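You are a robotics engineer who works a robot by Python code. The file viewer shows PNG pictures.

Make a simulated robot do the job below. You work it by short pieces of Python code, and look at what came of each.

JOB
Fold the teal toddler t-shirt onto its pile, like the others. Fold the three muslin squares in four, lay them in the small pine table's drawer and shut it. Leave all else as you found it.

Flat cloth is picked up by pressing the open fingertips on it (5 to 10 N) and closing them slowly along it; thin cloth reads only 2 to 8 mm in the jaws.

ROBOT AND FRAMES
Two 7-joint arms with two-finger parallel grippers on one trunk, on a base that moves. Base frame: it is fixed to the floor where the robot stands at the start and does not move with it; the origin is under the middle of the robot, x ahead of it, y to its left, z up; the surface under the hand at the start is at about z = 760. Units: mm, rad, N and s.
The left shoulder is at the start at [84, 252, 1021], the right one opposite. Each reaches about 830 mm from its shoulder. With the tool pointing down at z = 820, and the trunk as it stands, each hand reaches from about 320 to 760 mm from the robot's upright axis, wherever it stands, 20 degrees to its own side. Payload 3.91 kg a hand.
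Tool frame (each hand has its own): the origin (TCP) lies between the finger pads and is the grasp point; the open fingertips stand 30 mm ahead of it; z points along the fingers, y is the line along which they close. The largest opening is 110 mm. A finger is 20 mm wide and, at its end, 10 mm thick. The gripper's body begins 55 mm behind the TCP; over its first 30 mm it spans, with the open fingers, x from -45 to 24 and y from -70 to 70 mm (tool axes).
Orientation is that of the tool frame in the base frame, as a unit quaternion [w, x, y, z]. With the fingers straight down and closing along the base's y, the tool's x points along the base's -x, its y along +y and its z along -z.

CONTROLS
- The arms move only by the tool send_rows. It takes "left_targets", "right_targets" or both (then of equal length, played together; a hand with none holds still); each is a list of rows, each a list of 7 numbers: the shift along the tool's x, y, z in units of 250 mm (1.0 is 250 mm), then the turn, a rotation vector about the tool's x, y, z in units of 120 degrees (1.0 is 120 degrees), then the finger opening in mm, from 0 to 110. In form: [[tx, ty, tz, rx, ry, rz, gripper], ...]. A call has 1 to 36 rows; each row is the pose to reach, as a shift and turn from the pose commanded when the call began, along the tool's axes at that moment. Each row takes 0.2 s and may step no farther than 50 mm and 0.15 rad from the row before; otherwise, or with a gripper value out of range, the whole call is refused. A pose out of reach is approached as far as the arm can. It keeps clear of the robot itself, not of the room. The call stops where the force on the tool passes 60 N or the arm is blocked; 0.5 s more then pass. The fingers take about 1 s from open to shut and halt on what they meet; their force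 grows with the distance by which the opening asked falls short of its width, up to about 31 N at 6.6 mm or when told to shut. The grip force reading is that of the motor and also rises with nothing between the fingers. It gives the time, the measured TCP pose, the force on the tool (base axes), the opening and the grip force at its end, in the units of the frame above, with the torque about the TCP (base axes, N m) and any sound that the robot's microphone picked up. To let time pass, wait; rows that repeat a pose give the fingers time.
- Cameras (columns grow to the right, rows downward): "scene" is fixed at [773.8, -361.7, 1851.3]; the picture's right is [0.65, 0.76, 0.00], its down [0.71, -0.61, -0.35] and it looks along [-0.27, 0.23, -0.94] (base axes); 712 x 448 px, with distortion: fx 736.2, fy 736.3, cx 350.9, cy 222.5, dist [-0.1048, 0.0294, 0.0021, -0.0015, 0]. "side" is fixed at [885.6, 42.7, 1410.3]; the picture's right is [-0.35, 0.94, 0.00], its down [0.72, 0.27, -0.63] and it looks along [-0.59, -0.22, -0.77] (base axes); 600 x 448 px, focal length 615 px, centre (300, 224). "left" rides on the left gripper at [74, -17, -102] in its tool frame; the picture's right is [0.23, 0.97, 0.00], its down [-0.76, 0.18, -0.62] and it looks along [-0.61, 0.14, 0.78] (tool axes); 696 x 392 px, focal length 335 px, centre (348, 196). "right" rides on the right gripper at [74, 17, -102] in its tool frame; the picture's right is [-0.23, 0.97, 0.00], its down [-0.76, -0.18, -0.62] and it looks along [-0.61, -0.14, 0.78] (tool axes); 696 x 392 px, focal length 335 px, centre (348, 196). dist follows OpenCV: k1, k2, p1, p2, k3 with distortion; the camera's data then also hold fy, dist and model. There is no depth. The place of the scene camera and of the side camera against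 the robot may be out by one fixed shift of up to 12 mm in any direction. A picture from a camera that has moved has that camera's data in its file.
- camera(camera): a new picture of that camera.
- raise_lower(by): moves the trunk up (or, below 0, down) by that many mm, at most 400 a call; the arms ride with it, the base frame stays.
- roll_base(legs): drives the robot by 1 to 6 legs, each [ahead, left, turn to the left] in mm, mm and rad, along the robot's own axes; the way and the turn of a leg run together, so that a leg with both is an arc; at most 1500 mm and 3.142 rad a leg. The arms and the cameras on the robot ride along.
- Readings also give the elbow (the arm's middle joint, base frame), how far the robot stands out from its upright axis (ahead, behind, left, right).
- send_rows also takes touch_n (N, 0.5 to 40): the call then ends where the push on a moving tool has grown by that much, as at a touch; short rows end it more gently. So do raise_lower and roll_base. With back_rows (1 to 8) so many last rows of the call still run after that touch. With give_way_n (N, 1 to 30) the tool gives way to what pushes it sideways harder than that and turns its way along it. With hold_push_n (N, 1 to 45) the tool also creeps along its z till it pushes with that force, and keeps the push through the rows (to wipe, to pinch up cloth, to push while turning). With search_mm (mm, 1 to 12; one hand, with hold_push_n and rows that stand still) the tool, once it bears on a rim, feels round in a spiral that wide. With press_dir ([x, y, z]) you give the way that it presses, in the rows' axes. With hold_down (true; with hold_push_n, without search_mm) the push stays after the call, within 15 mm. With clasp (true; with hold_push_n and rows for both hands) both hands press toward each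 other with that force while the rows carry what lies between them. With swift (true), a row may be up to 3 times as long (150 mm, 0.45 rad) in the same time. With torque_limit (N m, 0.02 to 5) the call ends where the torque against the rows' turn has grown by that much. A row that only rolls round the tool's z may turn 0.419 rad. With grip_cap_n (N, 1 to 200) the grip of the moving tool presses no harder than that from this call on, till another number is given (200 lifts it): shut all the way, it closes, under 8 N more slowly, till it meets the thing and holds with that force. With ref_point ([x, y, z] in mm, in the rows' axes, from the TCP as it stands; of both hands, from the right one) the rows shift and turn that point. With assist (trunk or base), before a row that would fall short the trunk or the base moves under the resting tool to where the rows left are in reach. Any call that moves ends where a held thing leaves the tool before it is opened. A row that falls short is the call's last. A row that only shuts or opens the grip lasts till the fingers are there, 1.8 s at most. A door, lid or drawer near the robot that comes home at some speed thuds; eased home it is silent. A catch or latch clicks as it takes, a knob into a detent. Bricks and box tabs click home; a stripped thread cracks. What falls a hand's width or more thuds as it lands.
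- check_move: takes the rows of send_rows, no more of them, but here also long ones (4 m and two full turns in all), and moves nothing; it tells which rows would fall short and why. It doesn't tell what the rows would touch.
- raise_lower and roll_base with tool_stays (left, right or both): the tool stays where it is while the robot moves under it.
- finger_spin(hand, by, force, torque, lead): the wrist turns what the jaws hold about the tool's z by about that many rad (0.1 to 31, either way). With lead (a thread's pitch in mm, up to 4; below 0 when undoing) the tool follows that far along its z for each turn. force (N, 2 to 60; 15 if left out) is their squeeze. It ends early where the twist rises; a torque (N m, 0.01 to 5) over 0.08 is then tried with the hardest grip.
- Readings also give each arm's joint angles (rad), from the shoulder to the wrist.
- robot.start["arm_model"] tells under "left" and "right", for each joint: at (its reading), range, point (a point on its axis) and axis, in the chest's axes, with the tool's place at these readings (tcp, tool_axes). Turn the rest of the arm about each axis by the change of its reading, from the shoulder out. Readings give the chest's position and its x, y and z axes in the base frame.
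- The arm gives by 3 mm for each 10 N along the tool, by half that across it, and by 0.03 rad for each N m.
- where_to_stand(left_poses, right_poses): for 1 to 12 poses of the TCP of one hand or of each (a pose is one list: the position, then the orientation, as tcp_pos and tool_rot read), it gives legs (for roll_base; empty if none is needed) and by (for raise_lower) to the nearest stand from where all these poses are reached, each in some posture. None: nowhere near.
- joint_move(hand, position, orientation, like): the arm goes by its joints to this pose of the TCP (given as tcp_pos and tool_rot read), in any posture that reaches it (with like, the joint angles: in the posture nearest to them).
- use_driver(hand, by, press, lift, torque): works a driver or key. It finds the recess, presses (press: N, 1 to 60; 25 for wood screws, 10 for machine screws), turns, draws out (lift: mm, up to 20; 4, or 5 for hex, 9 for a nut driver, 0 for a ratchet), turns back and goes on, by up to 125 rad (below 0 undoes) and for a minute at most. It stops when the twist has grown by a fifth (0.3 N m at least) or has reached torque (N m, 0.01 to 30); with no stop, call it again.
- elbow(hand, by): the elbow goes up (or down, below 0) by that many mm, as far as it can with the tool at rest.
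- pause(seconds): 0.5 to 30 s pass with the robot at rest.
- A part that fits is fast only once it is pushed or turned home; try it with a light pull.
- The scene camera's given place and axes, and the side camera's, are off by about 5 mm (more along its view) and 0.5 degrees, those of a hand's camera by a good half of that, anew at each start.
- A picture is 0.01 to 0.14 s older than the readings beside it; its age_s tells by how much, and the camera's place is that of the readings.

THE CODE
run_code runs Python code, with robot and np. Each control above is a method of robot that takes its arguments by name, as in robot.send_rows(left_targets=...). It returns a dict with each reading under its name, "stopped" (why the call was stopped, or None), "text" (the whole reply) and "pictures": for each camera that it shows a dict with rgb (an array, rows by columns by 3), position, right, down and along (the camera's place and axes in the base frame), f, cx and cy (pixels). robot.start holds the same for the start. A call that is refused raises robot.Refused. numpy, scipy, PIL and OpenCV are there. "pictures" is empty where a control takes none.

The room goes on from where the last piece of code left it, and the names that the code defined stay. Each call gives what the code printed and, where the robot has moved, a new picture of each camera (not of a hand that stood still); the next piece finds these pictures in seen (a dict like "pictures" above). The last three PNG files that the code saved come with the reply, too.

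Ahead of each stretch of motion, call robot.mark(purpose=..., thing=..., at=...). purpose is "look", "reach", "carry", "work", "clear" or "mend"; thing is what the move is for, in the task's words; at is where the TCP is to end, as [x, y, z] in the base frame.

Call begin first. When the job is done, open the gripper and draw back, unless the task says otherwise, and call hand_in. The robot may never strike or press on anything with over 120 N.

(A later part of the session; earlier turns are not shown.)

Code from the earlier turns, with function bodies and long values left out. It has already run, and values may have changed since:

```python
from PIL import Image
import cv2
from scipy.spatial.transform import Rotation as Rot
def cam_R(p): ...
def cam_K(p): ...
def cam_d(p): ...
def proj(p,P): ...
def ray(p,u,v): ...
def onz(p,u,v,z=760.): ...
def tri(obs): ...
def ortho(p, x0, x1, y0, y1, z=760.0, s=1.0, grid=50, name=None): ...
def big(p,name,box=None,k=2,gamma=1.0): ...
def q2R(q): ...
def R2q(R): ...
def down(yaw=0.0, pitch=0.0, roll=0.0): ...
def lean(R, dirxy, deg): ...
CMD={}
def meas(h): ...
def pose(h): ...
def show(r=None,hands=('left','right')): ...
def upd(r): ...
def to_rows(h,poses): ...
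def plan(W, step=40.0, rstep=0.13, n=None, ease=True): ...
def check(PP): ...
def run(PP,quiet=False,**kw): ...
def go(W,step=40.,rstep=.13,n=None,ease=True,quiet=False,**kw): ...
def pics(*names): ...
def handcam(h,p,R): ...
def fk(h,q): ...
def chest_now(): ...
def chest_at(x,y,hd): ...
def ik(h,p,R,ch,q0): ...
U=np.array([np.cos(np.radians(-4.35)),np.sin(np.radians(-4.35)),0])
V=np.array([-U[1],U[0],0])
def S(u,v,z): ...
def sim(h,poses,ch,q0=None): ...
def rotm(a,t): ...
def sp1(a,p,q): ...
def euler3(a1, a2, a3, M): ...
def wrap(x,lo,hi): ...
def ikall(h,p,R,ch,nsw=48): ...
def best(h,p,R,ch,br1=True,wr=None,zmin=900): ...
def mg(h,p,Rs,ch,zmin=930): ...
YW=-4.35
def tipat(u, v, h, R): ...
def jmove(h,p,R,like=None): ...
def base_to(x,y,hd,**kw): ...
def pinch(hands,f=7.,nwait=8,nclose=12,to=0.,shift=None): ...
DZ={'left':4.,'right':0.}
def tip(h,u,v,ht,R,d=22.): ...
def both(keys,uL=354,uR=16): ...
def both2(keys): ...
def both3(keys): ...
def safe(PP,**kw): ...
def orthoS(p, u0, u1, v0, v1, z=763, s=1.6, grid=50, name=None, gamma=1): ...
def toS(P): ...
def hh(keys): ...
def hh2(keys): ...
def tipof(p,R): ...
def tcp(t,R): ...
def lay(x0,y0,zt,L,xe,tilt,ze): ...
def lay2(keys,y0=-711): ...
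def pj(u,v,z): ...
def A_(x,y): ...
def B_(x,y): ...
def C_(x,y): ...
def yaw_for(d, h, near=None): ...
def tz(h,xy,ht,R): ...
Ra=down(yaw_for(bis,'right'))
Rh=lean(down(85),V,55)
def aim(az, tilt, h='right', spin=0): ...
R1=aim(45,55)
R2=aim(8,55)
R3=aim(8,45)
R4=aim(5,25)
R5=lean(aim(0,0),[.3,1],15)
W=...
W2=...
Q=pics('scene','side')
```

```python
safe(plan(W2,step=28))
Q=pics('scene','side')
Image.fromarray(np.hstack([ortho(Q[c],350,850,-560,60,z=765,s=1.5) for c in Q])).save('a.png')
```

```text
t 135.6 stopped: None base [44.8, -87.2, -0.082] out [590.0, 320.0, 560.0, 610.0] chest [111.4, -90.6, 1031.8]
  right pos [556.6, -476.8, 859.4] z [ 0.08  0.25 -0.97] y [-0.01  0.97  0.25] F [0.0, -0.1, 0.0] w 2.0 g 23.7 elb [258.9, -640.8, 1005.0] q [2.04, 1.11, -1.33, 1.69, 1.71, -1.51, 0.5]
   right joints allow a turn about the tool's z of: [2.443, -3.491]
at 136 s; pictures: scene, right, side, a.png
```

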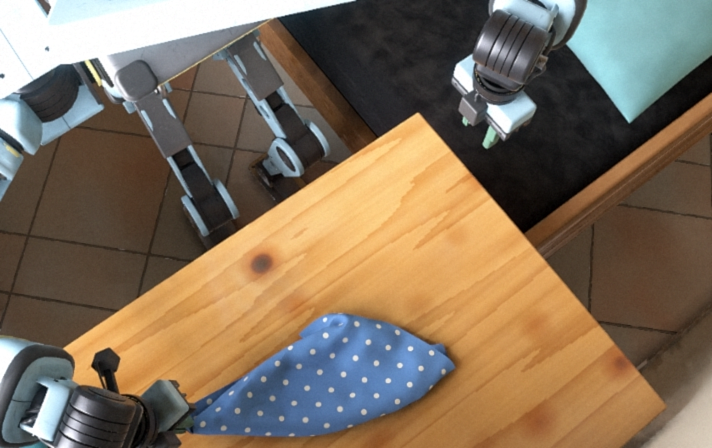

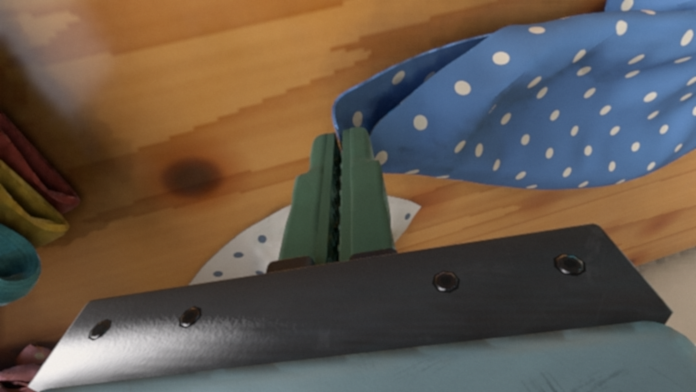

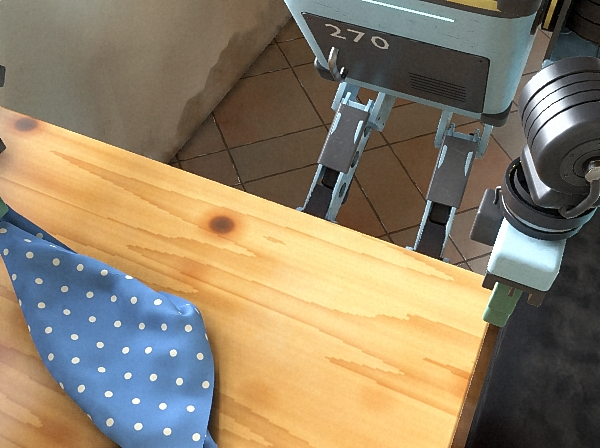

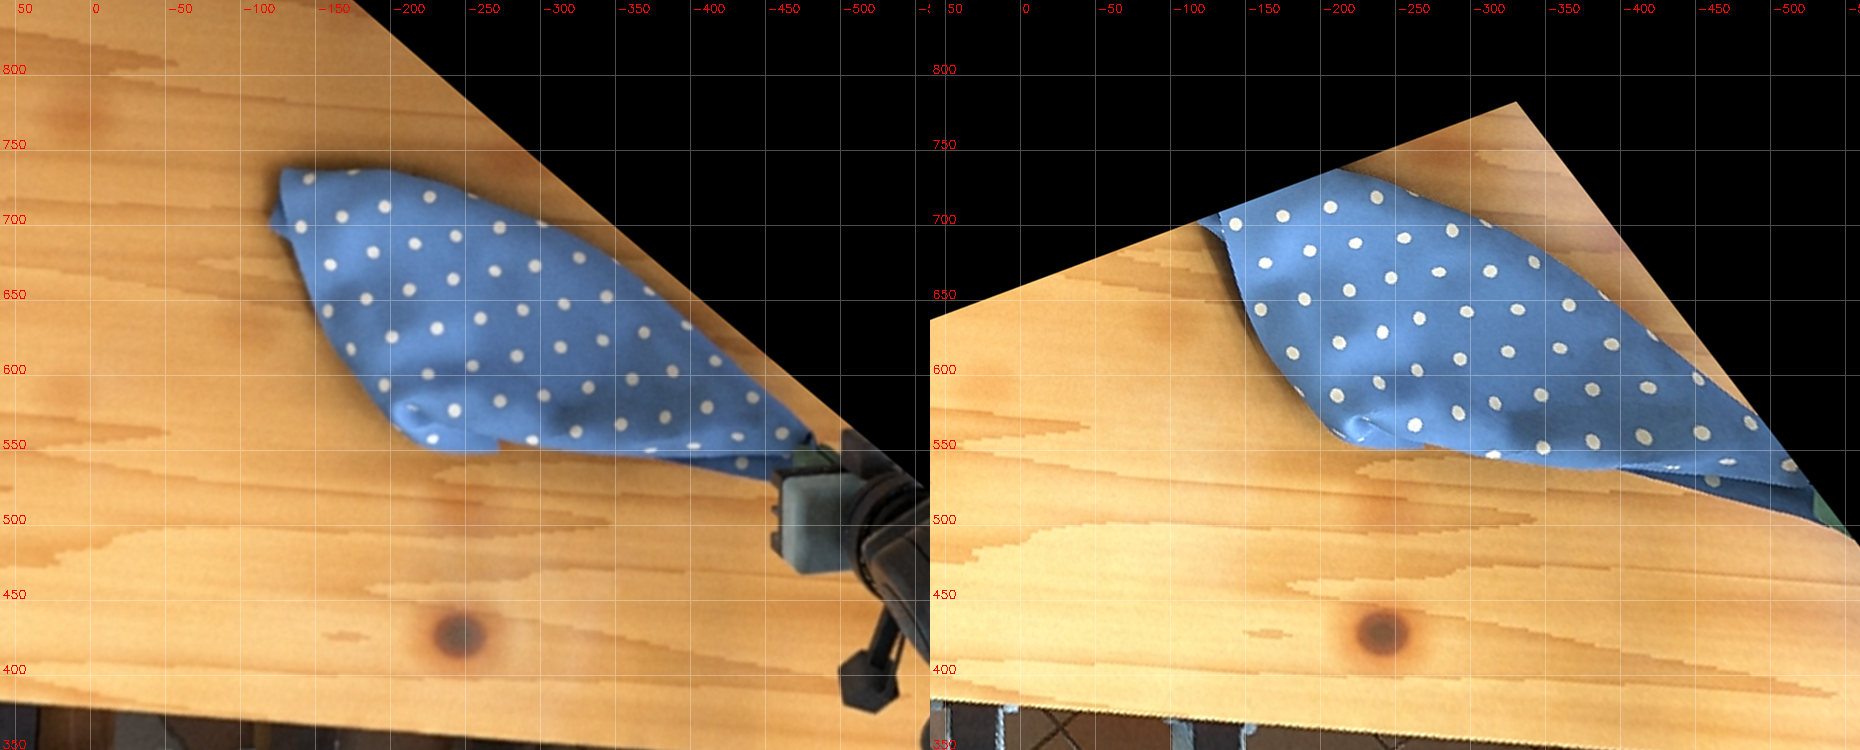

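```python
big(Q['scene'],'a.png',box=(270,295,400,385),k=9); big(Q['side'],'b.png',box=(110,260,240,360),k=9); big(seen['right'],'c.png',box=(480,0,696,110),k=6)
```

```text
at 136 s; pictures: a.png, b.png, c.png
```

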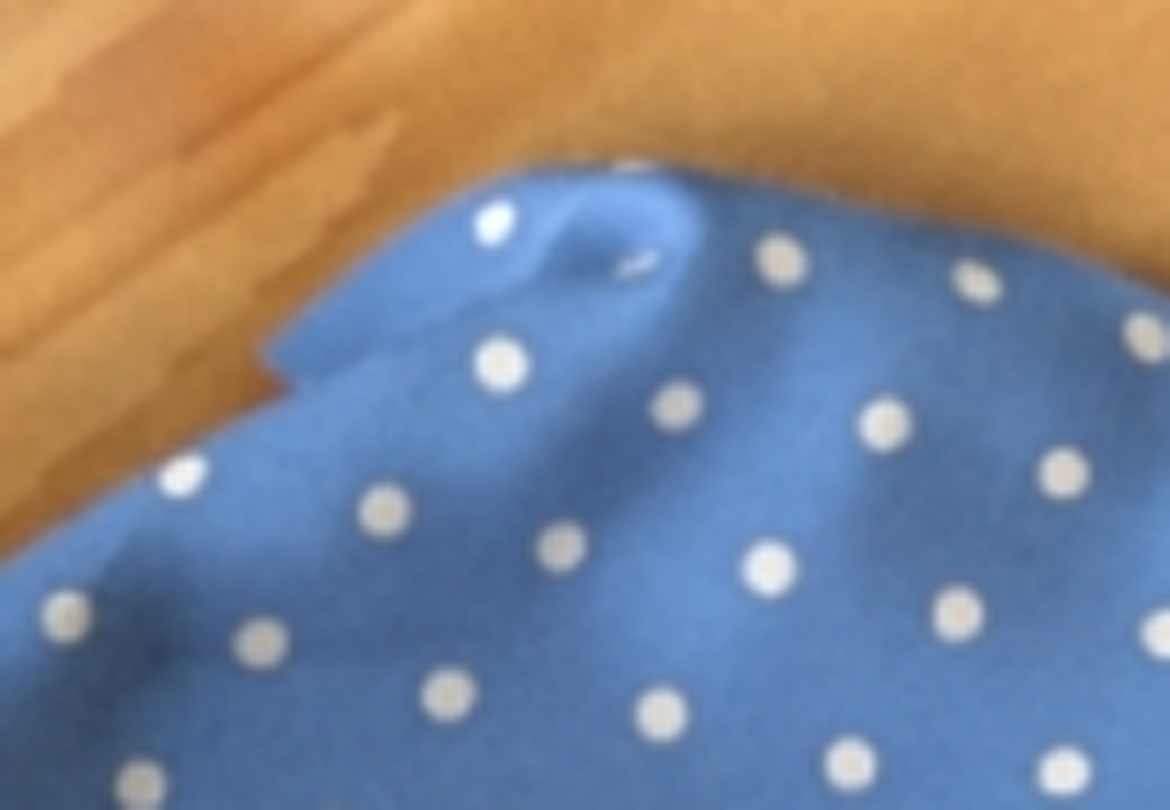

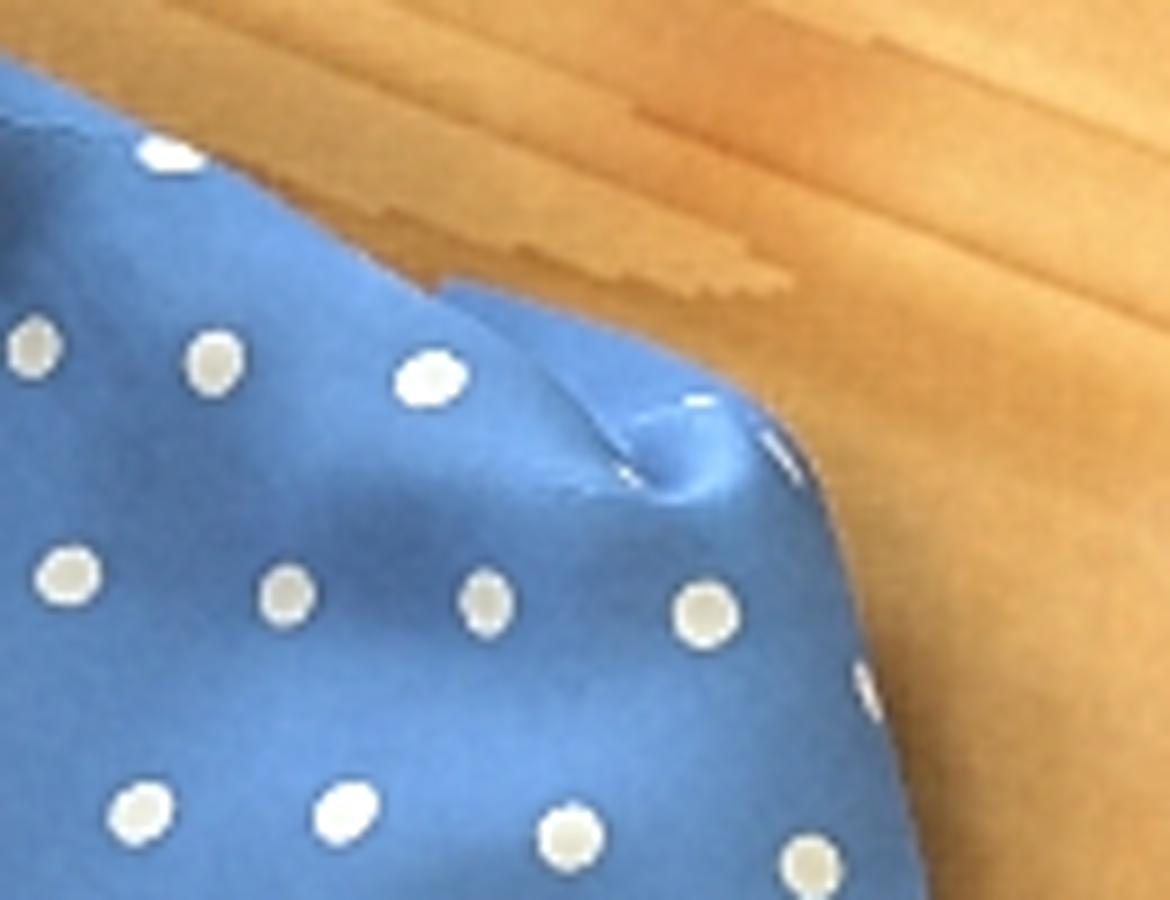

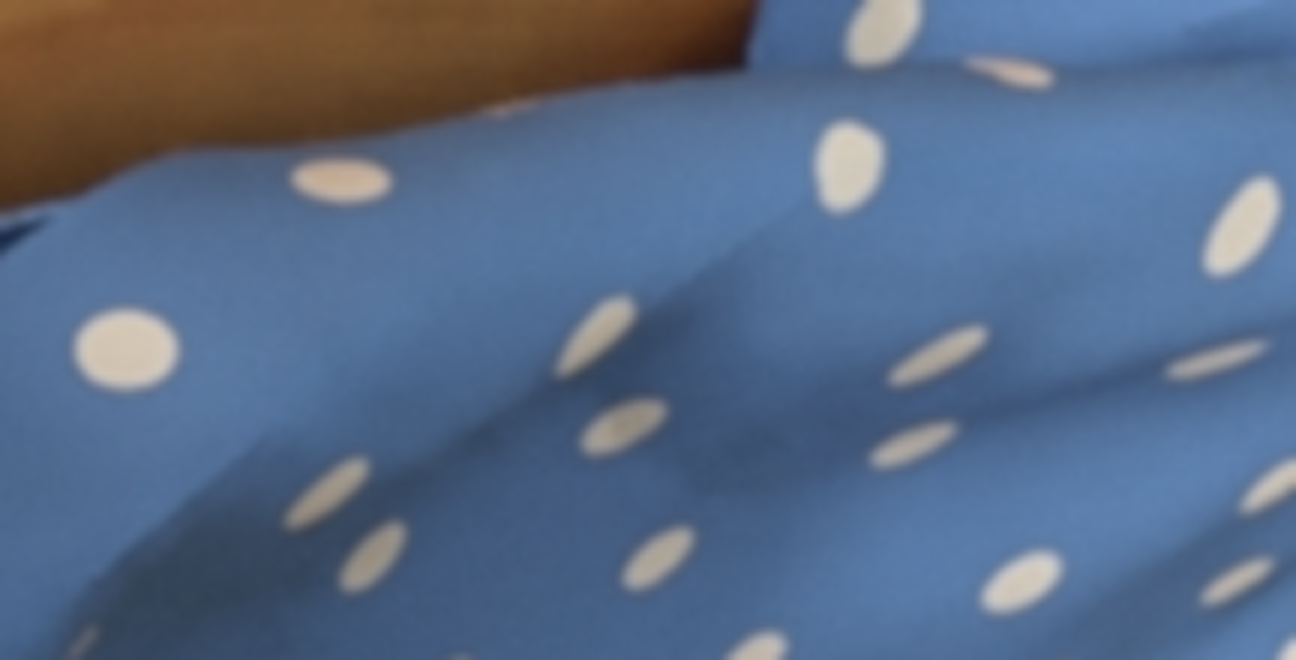

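```python
Rb=down(-15,10)
g=tz('left',[540,-256],55,Rb)
robot.mark(purpose='reach',thing='blue muslin square',at=tz('left',[552,-250],0,Rb).tolist())
safe(plan({'left':[(tz('left',[520,-120],125,down(-45,5)),down(-45,5),34),(g,Rb,34)]},step=38))
Q=pics('scene','side','left')
big(Q['left'],'a.png',box=(120,0,600,260),k=3); ortho(Q['left'],490,650,-360,-160,z=761,s=5,grid=20,name='b.png')
```

```text
t 139.1 stopped: None base [44.8, -87.2, -0.082] out [590.0, 320.0, 320.0, 610.0] chest [111.7, -90.7, 1030.0]
  left pos [534.7, -254.6, 848.4] z [ 0.17 -0.04 -0.99] y [0.26 0.97 0.  ] F [-0.2, -0.2, -0.6] w 35.4 g 0.0 elb [465.1, 60.1, 1052.3] q [2.29, -0.14, -1.65, 1.34, 1.53, -1.46, 1.3]
   left joints allow a turn about the tool's z of: [4.189, -1.745]
at 139 s; pictures: scene, left, side, a.png, b.png
```

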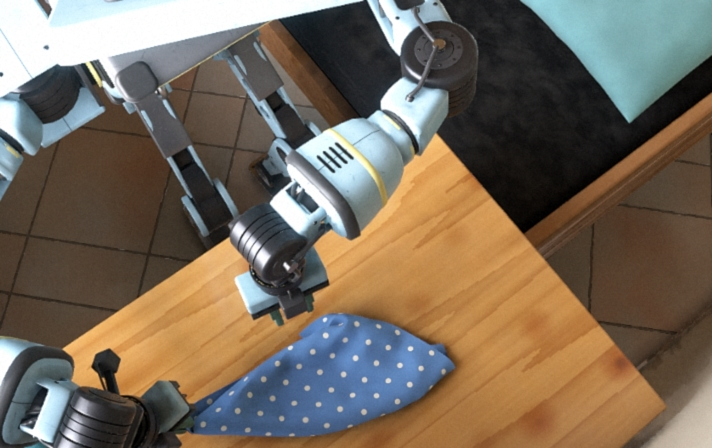

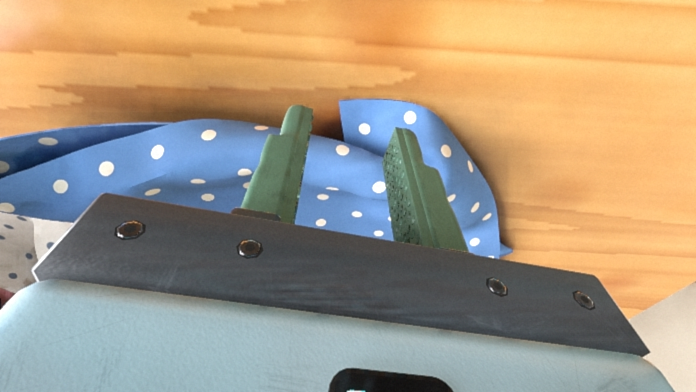

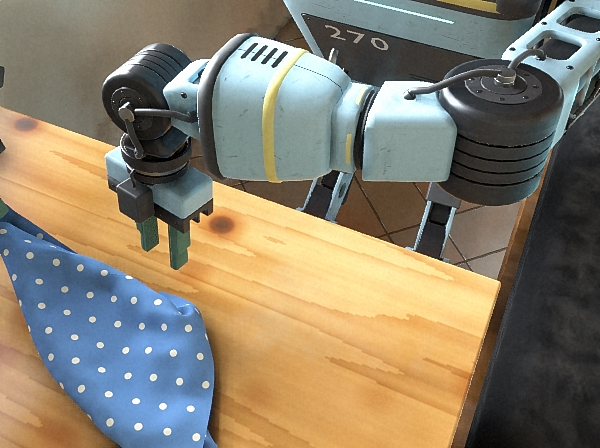

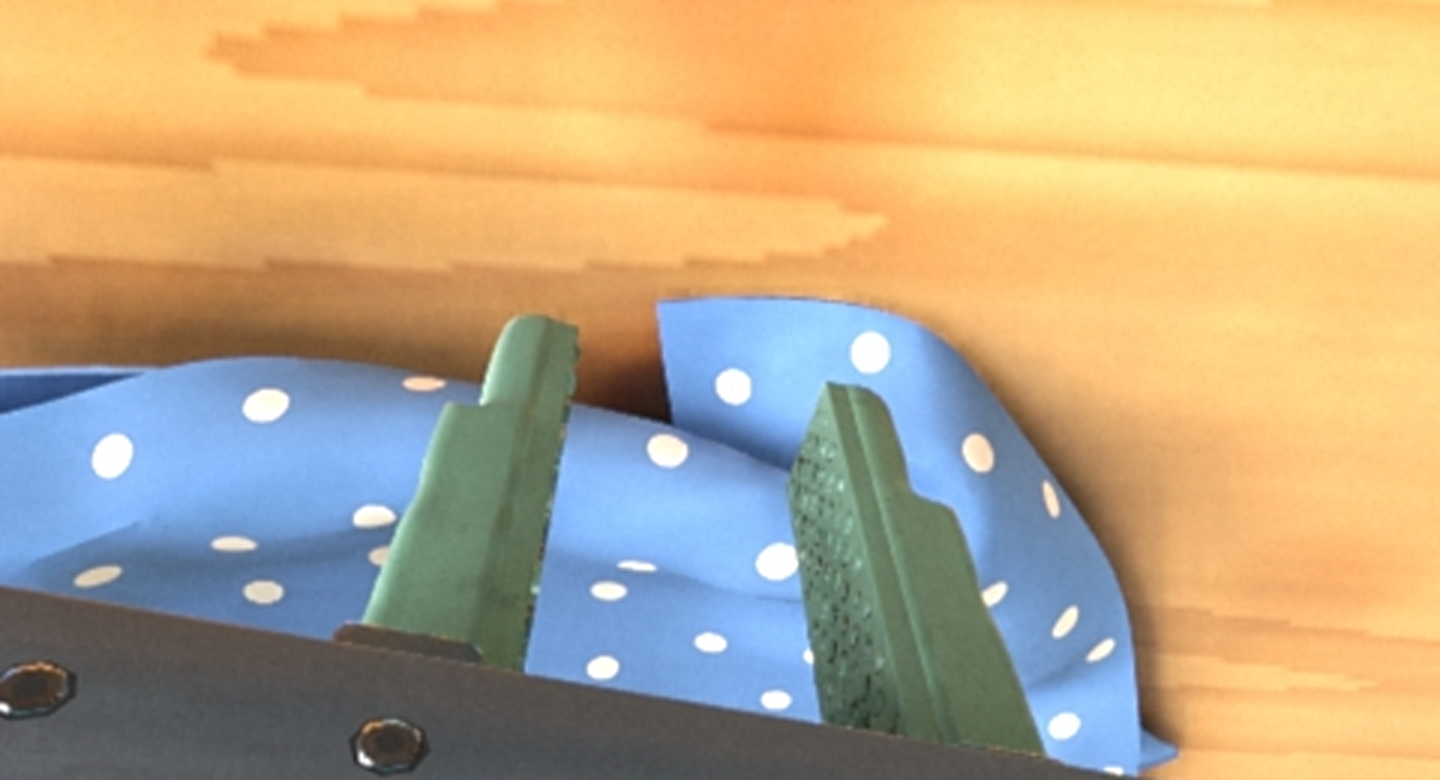

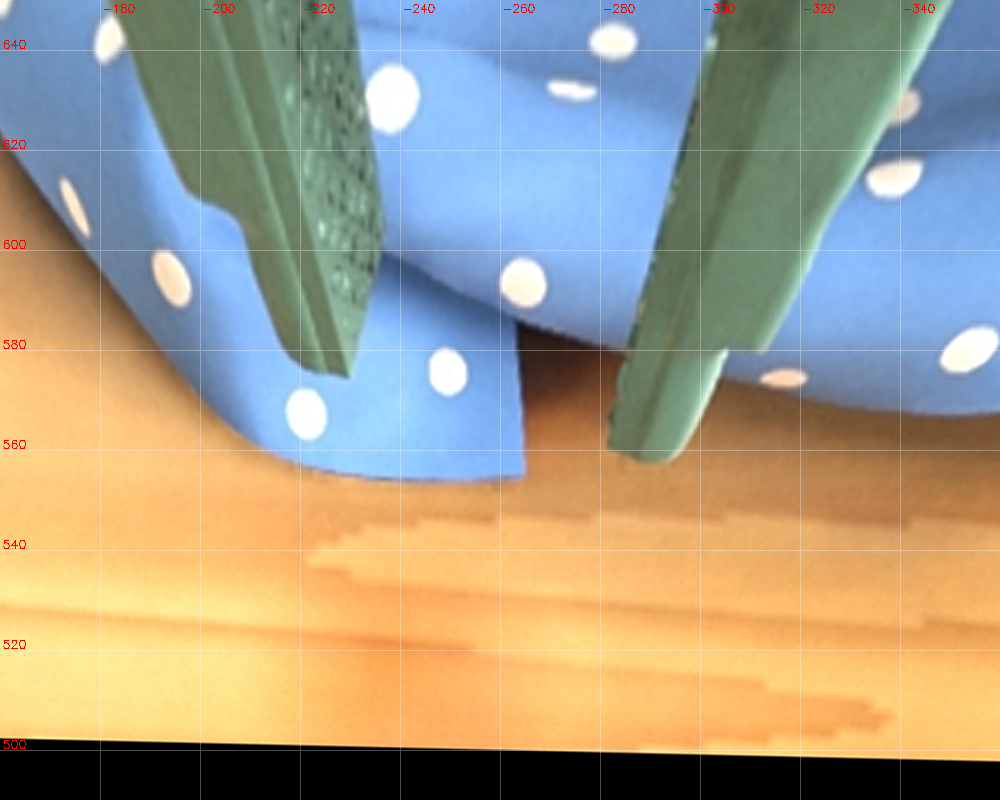

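```python
Rb=down(-15,6); d=np.array([np.sin(np.radians(15)),np.cos(np.radians(15))])
g=np.array([557.,-266.])+d*11
safe(plan({'left':[(tz('left',g+[-10,0],22,Rb),Rb,32),(tz('left',g,6,Rb),Rb,32)]},step=18),quiet=True)
pinch(['left'],f=6,nwait=4,nclose=9,shift={'left':14})
Q=pics('left')
big(Q['left'],'a.png',box=(200,20,500,240),k=4)
```

```text
t 143.3 stopped: None base [44.9, -87.2, -0.082] out [590.0, 320.0, 310.0, 610.0] chest [111.2, -90.8, 1030.7]
  left pos [561.2, -242.9, 793.5] z [ 0.1  -0.03 -0.99] y [ 0.26  0.97 -0.  ] F [0.4, -2.0, 5.8] w 0.0 g 24.2 elb [467.3, 60.0, 1017.0] q [2.18, -0.13, -1.7, 1.21, 1.52, -1.41, 1.17]
   left joints allow a turn about the tool's z of: [4.189, -1.745]
at 143 s; pictures: scene, left, side, a.png
```

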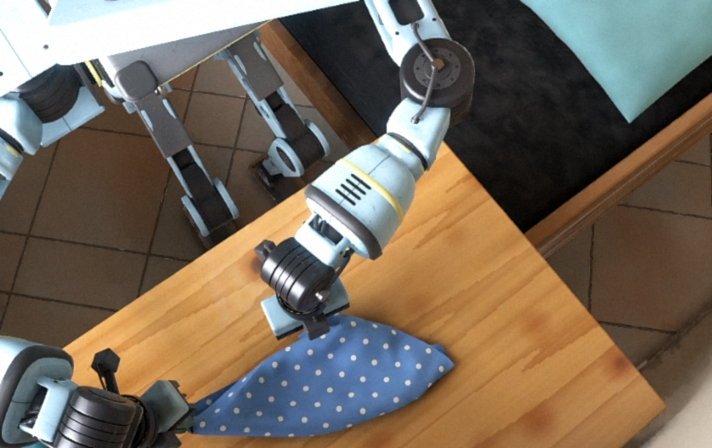

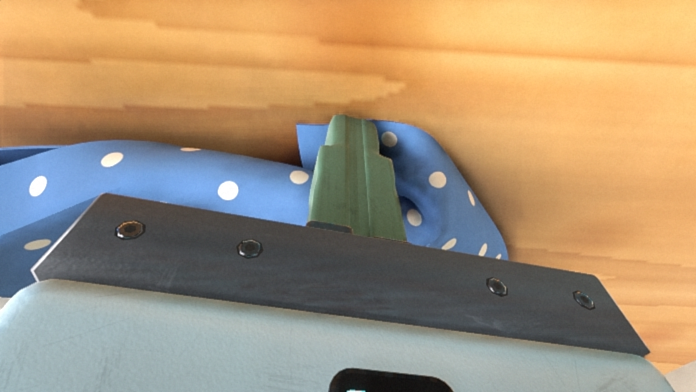

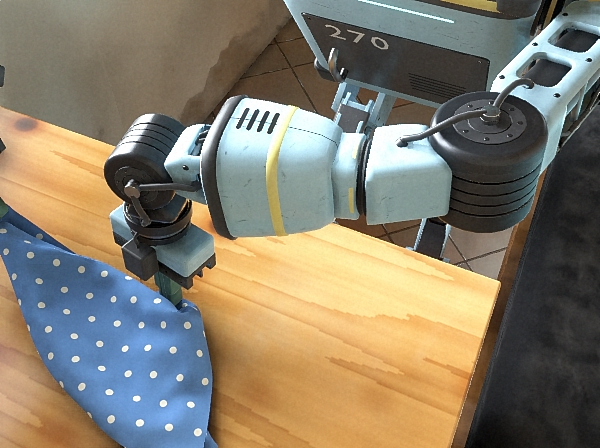

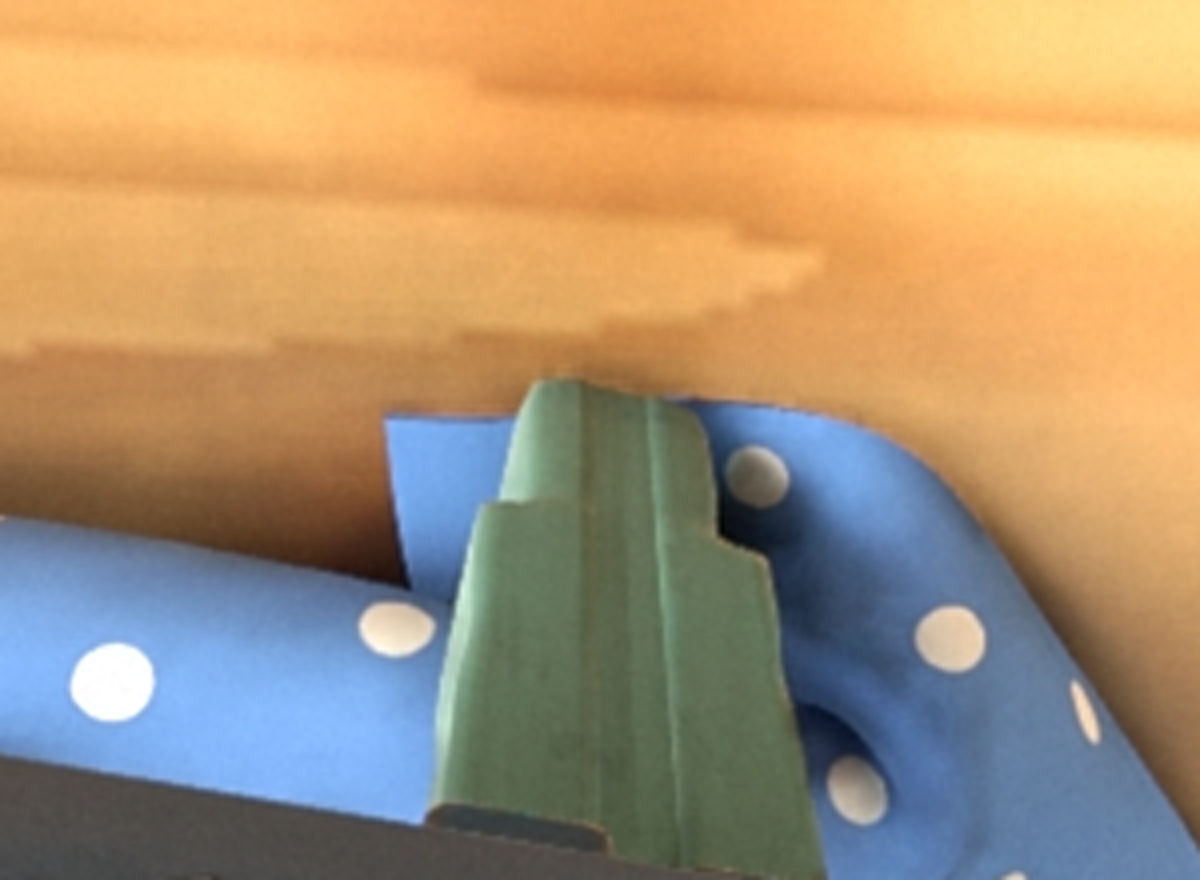

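```python
Rb=down(-12,0,0); d=np.array([np.sin(np.radians(12)),np.cos(np.radians(12))])
g=np.array([562.,-266.])+d*20
robot.mark(purpose='mend',thing='blue muslin square',at=tz('left',g,0,Rb).tolist())
p,R=meas('left')
safe(plan({'left':[(p+[0,0,7],R,0),(tz('left',g+[-3,0],8,Rb),Rb,30),(tz('left',g,5,Rb),Rb,30)]},n=5,ease=False),quiet=True)
Q0=pics('left')
pinch(['left'],f=8,nwait=5,nclose=10,shift={'left':10})
Q=pics('left')
Image.fromarray(np.hstack([cv2.resize(q['left']['rgb'][30:230,230:490],None,fx=3,fy=3,interpolation=cv2.INTER_CUBIC) for q in (Q0,Q)])).save('a.png')
```

```text
t 149.3 stopped: None base [44.8, -87.2, -0.082] out [590.0, 320.0, 320.0, 610.0] chest [111.1, -90.8, 1030.7]
  left pos [568.3, -236.5, 793.1] z [-0. -0. -1.] y [ 0.21  0.98 -0.  ] F [-0.5, -2.3, 7.4] w 0.0 g 13.2 elb [464.0, 53.3, 1009.1] q [2.15, -0.16, -1.66, 1.09, 1.59, -1.48, 1.11]
   left joints allow a turn about the tool's z of: [4.014, -1.745]
at 149 s; pictures: scene, left, side, a.png
```

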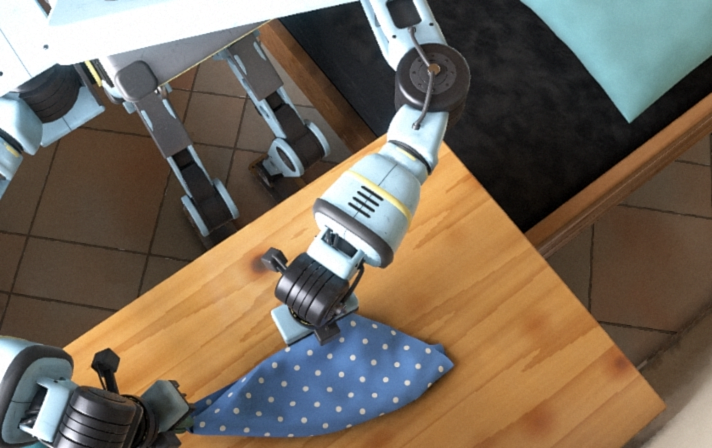

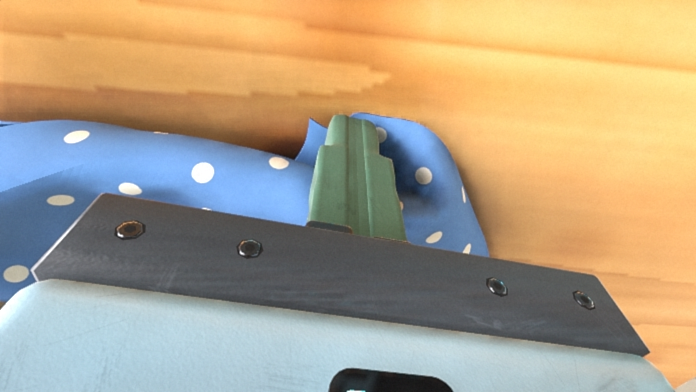

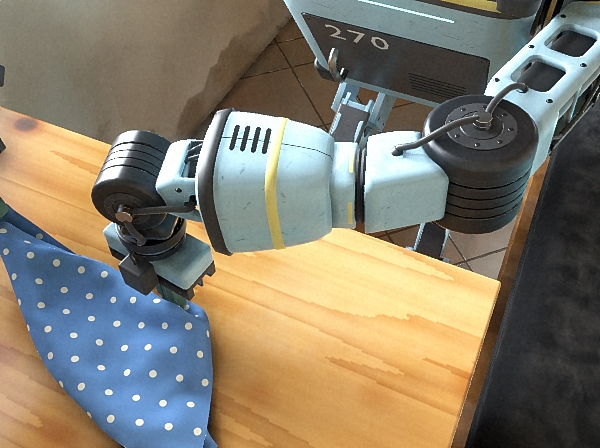

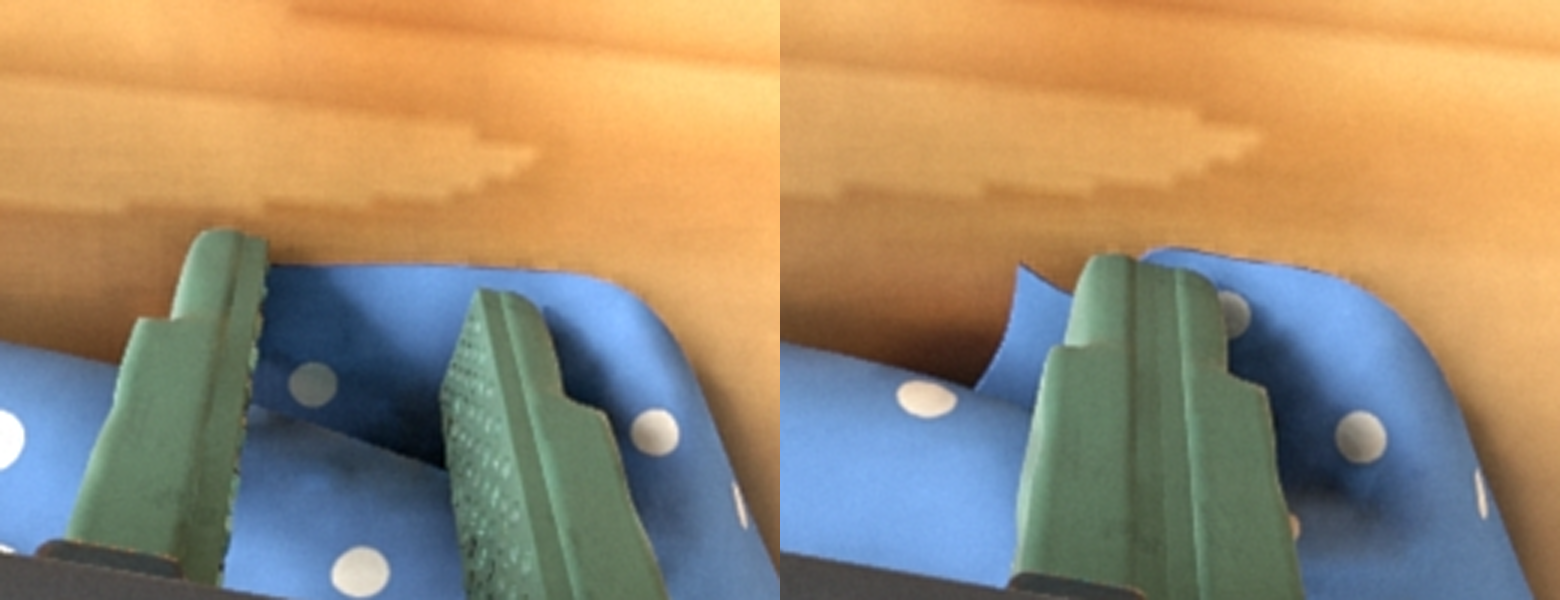

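```python
p,R=meas('left')
g=np.array([561.,-266.])+d*16
safe(plan({'left':[(p+[0,0,8],R,0),(tz('left',g+[-3,0],14,Rb),Rb,46)]},n=4,ease=False),quiet=True)
Q=pics('left','scene','side')
big(Q['left'],'a.png',box=(200,20,500,240),k=4); ortho(Q['left'],510,630,-320,-180,z=761,s=7,grid=10,name='b.png')
```

```text
at 151 s; pictures: scene, left, side, a.png, b.png
```

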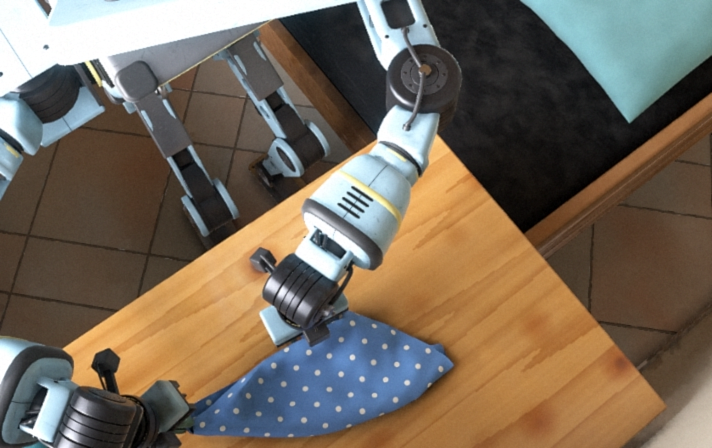

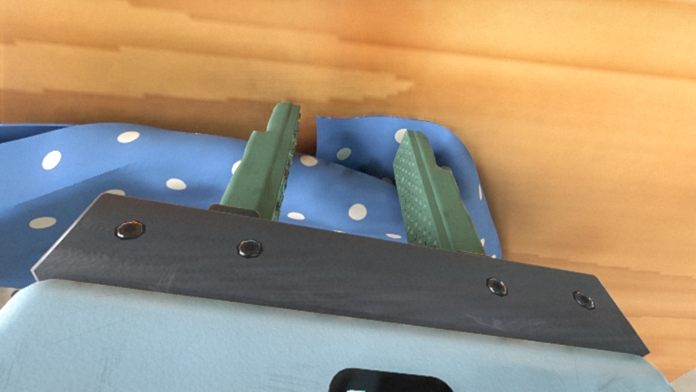

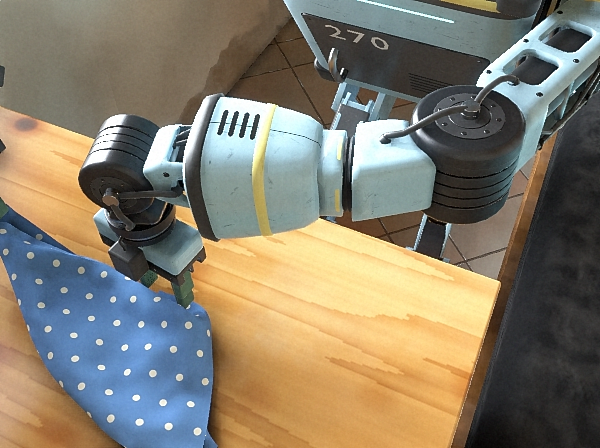

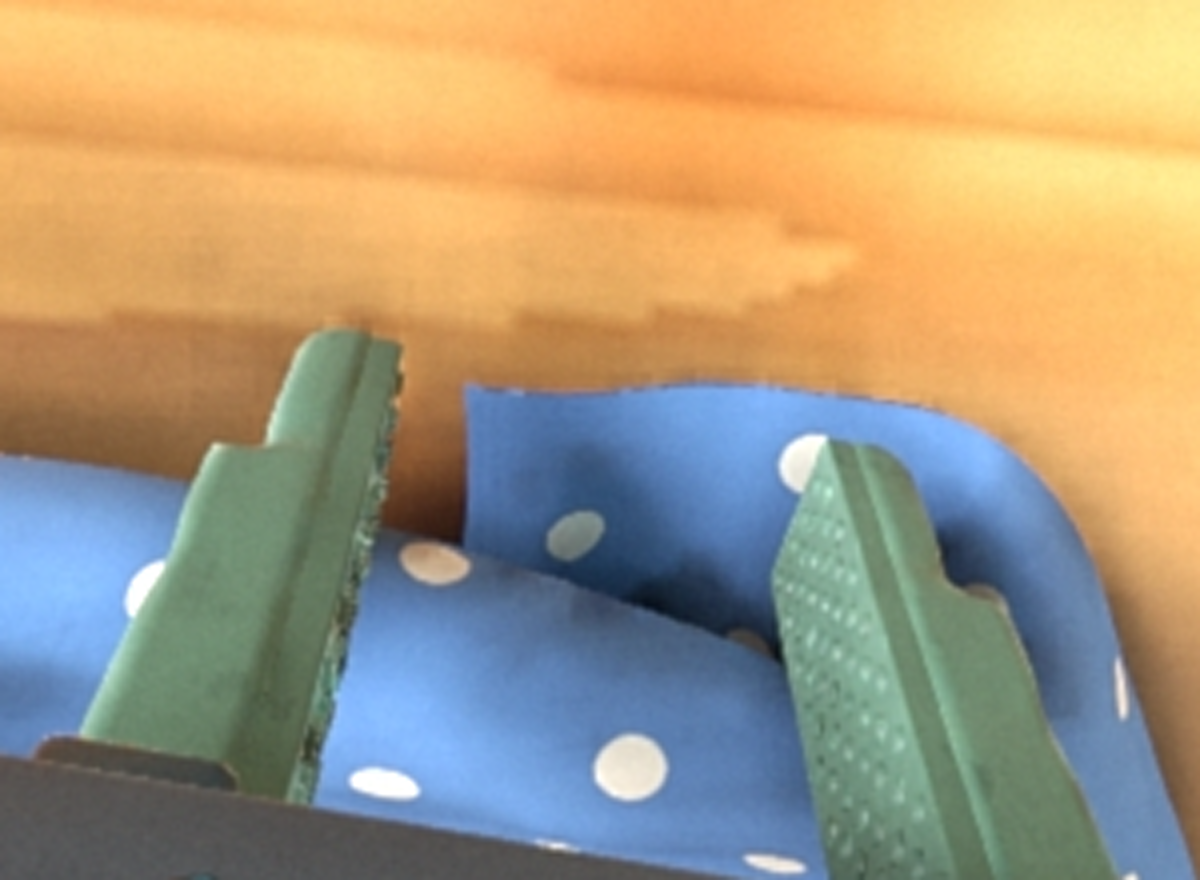

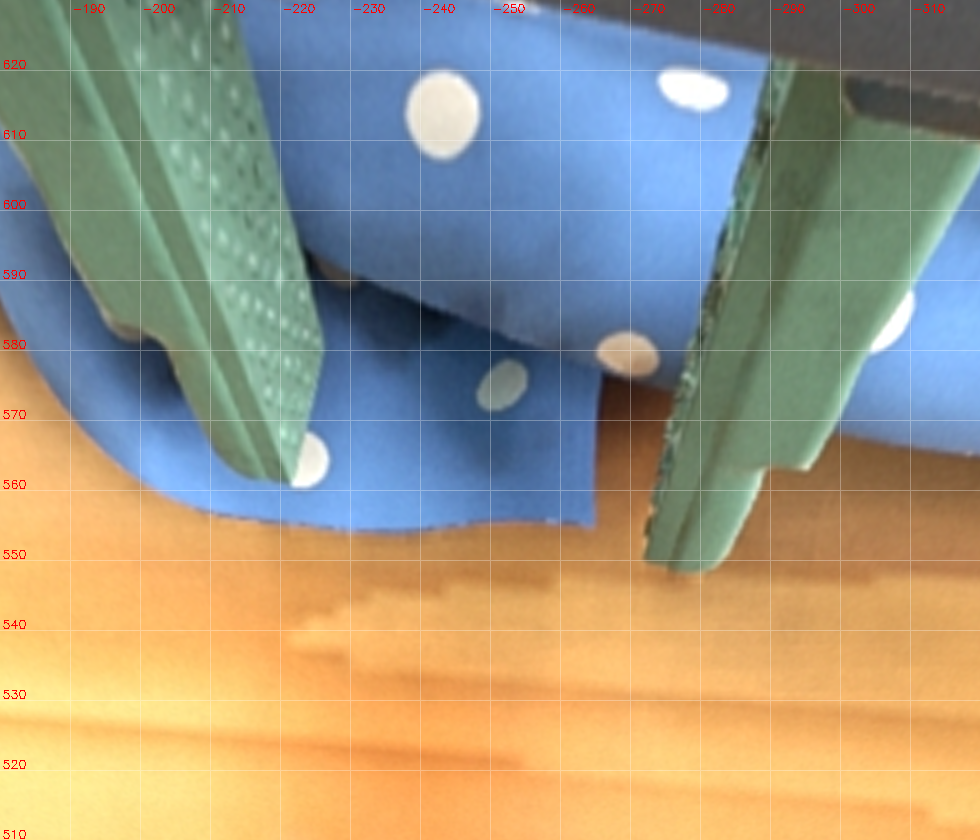

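```python
Rb=down(-12,0,2)
g=np.array([566.,-248.])
safe(plan({'left':[(tz('left',g,5,Rb),Rb,46)]},n=2,ease=False),quiet=True)
pinch(['left'],f=8,nwait=6,nclose=16,shift={'left':8})
Q=pics('left')
big(Q['left'],'a.png',box=(200,20,500,240),k=4)
```

```text
t 159.2 stopped: None base [44.8, -87.2, -0.082] out [590.0, 320.0, 320.0, 610.0] chest [111.0, -90.6, 1030.7]
  left pos [567.1, -241.4, 793.0] z [ 0.01  0.04 -1.  ] y [0.21 0.98 0.04] F [-0.9, -0.5, 7.8] w 2.3 g 31.2 elb [460.0, 40.2, 1008.0] q [2.15, -0.2, -1.66, 1.04, 1.57, -1.52, 1.11]
   left joints allow a turn about the tool's z of: [4.014, -1.92]
at 159 s; pictures: scene, left, side, a.png
```

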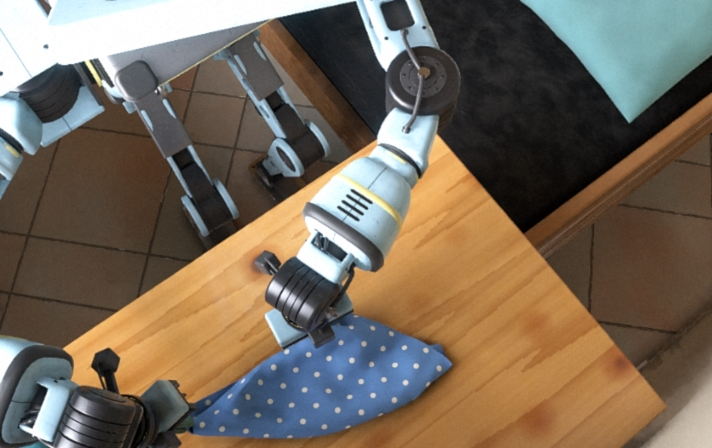

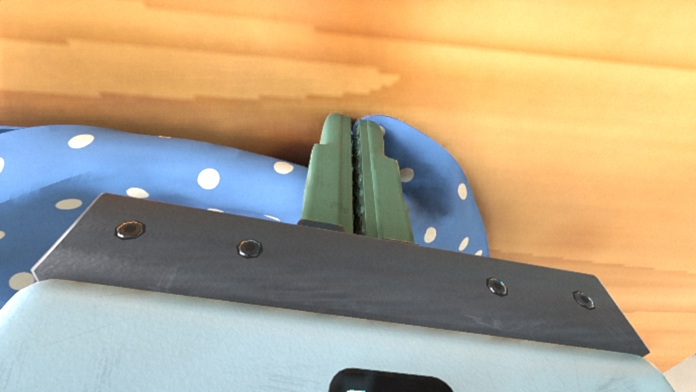

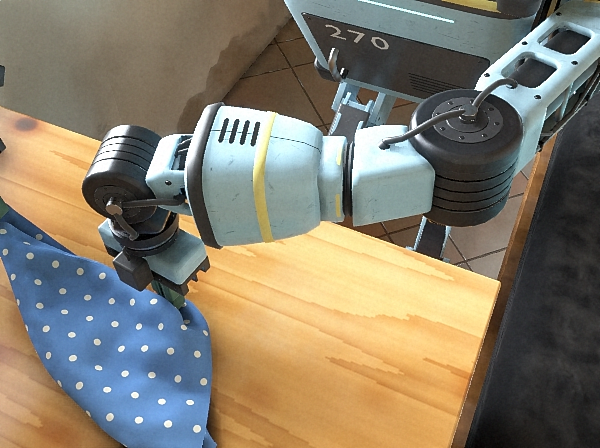

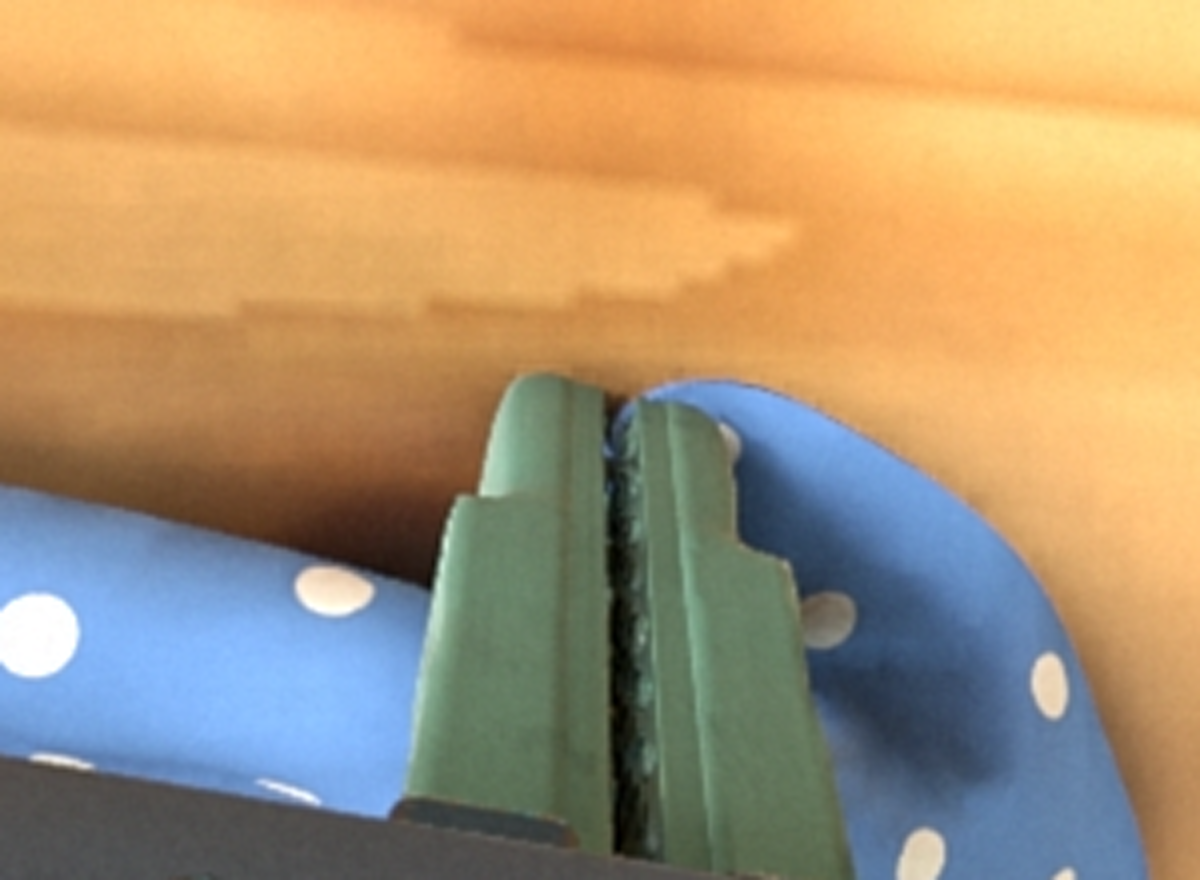

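```python
CMD.pop('left',None)
def hand_R(h,inward,pitch=0,yaw=0):
    # closing along u, camera outward; fingers lean inward, then swing about v (pitch>0: fingers point ahead)
    R=lean(down(YW+(-90 if h=='left' else 90)),-V if h=='left' else V,inward)
    return Rot.from_euler('z',yaw,degrees=True)*lean(R,U,pitch)
def T(h,u,v,ht,R): return tcp(S(u,v,760+DZ[h]+ht),R)
def pair(u,vc,ht,sp,inL,inR,pitch=0,du=0):
    RL=hand_R('left',inL,pitch); RR=hand_R('right',inR,pitch)
    return (T('left',u+du,vc+sp/2,ht,RL),RL,0),(T('right',u-du,vc-sp/2,ht,RR),RR,0)
a,b=pair(105,80,350,275,20,40)
RL1=down(-30,0,0); RR1=down(20,0,10); RL2=lean(down(-70),-V,10); RR2=lean(down(60),V,25)
W={'left':[(tcp([540,-210,795],RL1),RL1,0),(tcp([520,-90,945],RL2),RL2,0),a],'right':[(tcp([550,-450,855],RR1),RR1,0),(tcp([525,-345,965],RR2),RR2,0),b]}
robot.mark(purpose='work',thing='blue muslin square',at=a[0].tolist())
safe(plan(W,step=28,rstep=.11))
Q=pics('scene','side')
big(Q['side'],'a.png',k=2)
```

```text
t 164.1 stopped: None base [44.8, -87.2, -0.082] out [540.0, 320.0, 530.0, 520.0] chest [111.7, -90.8, 1030.1]
  left pos [540.9, 78.3, 1136.9] z [-0.03 -0.34 -0.94] y [ 1.   -0.08 -0.  ] F [-0.1, -0.3, -0.7] w 2.3 g 30.8 elb [402.9, 343.9, 1130.0] q [2.57, 0.74, -1.21, 1.56, 2.12, -1.88, -0.49]
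  right pos [515.0, -228.5, 1133.6] z [ 0.05  0.64 -0.76] y [-1.    0.08  0.  ] F [0.0, -0.2, -0.1] w 2.0 g 24.1 elb [363.0, -548.0, 1088.9] q [2.38, 0.66, -1.02, 1.67, 2.11, -1.56, -0.34]
   left joints allow a turn about the tool's z of: [2.443, -3.665] | right joints allow a turn about the tool's z of: [3.665, -2.793]
at 165 s; pictures: scene, right, left, side, a.png
```

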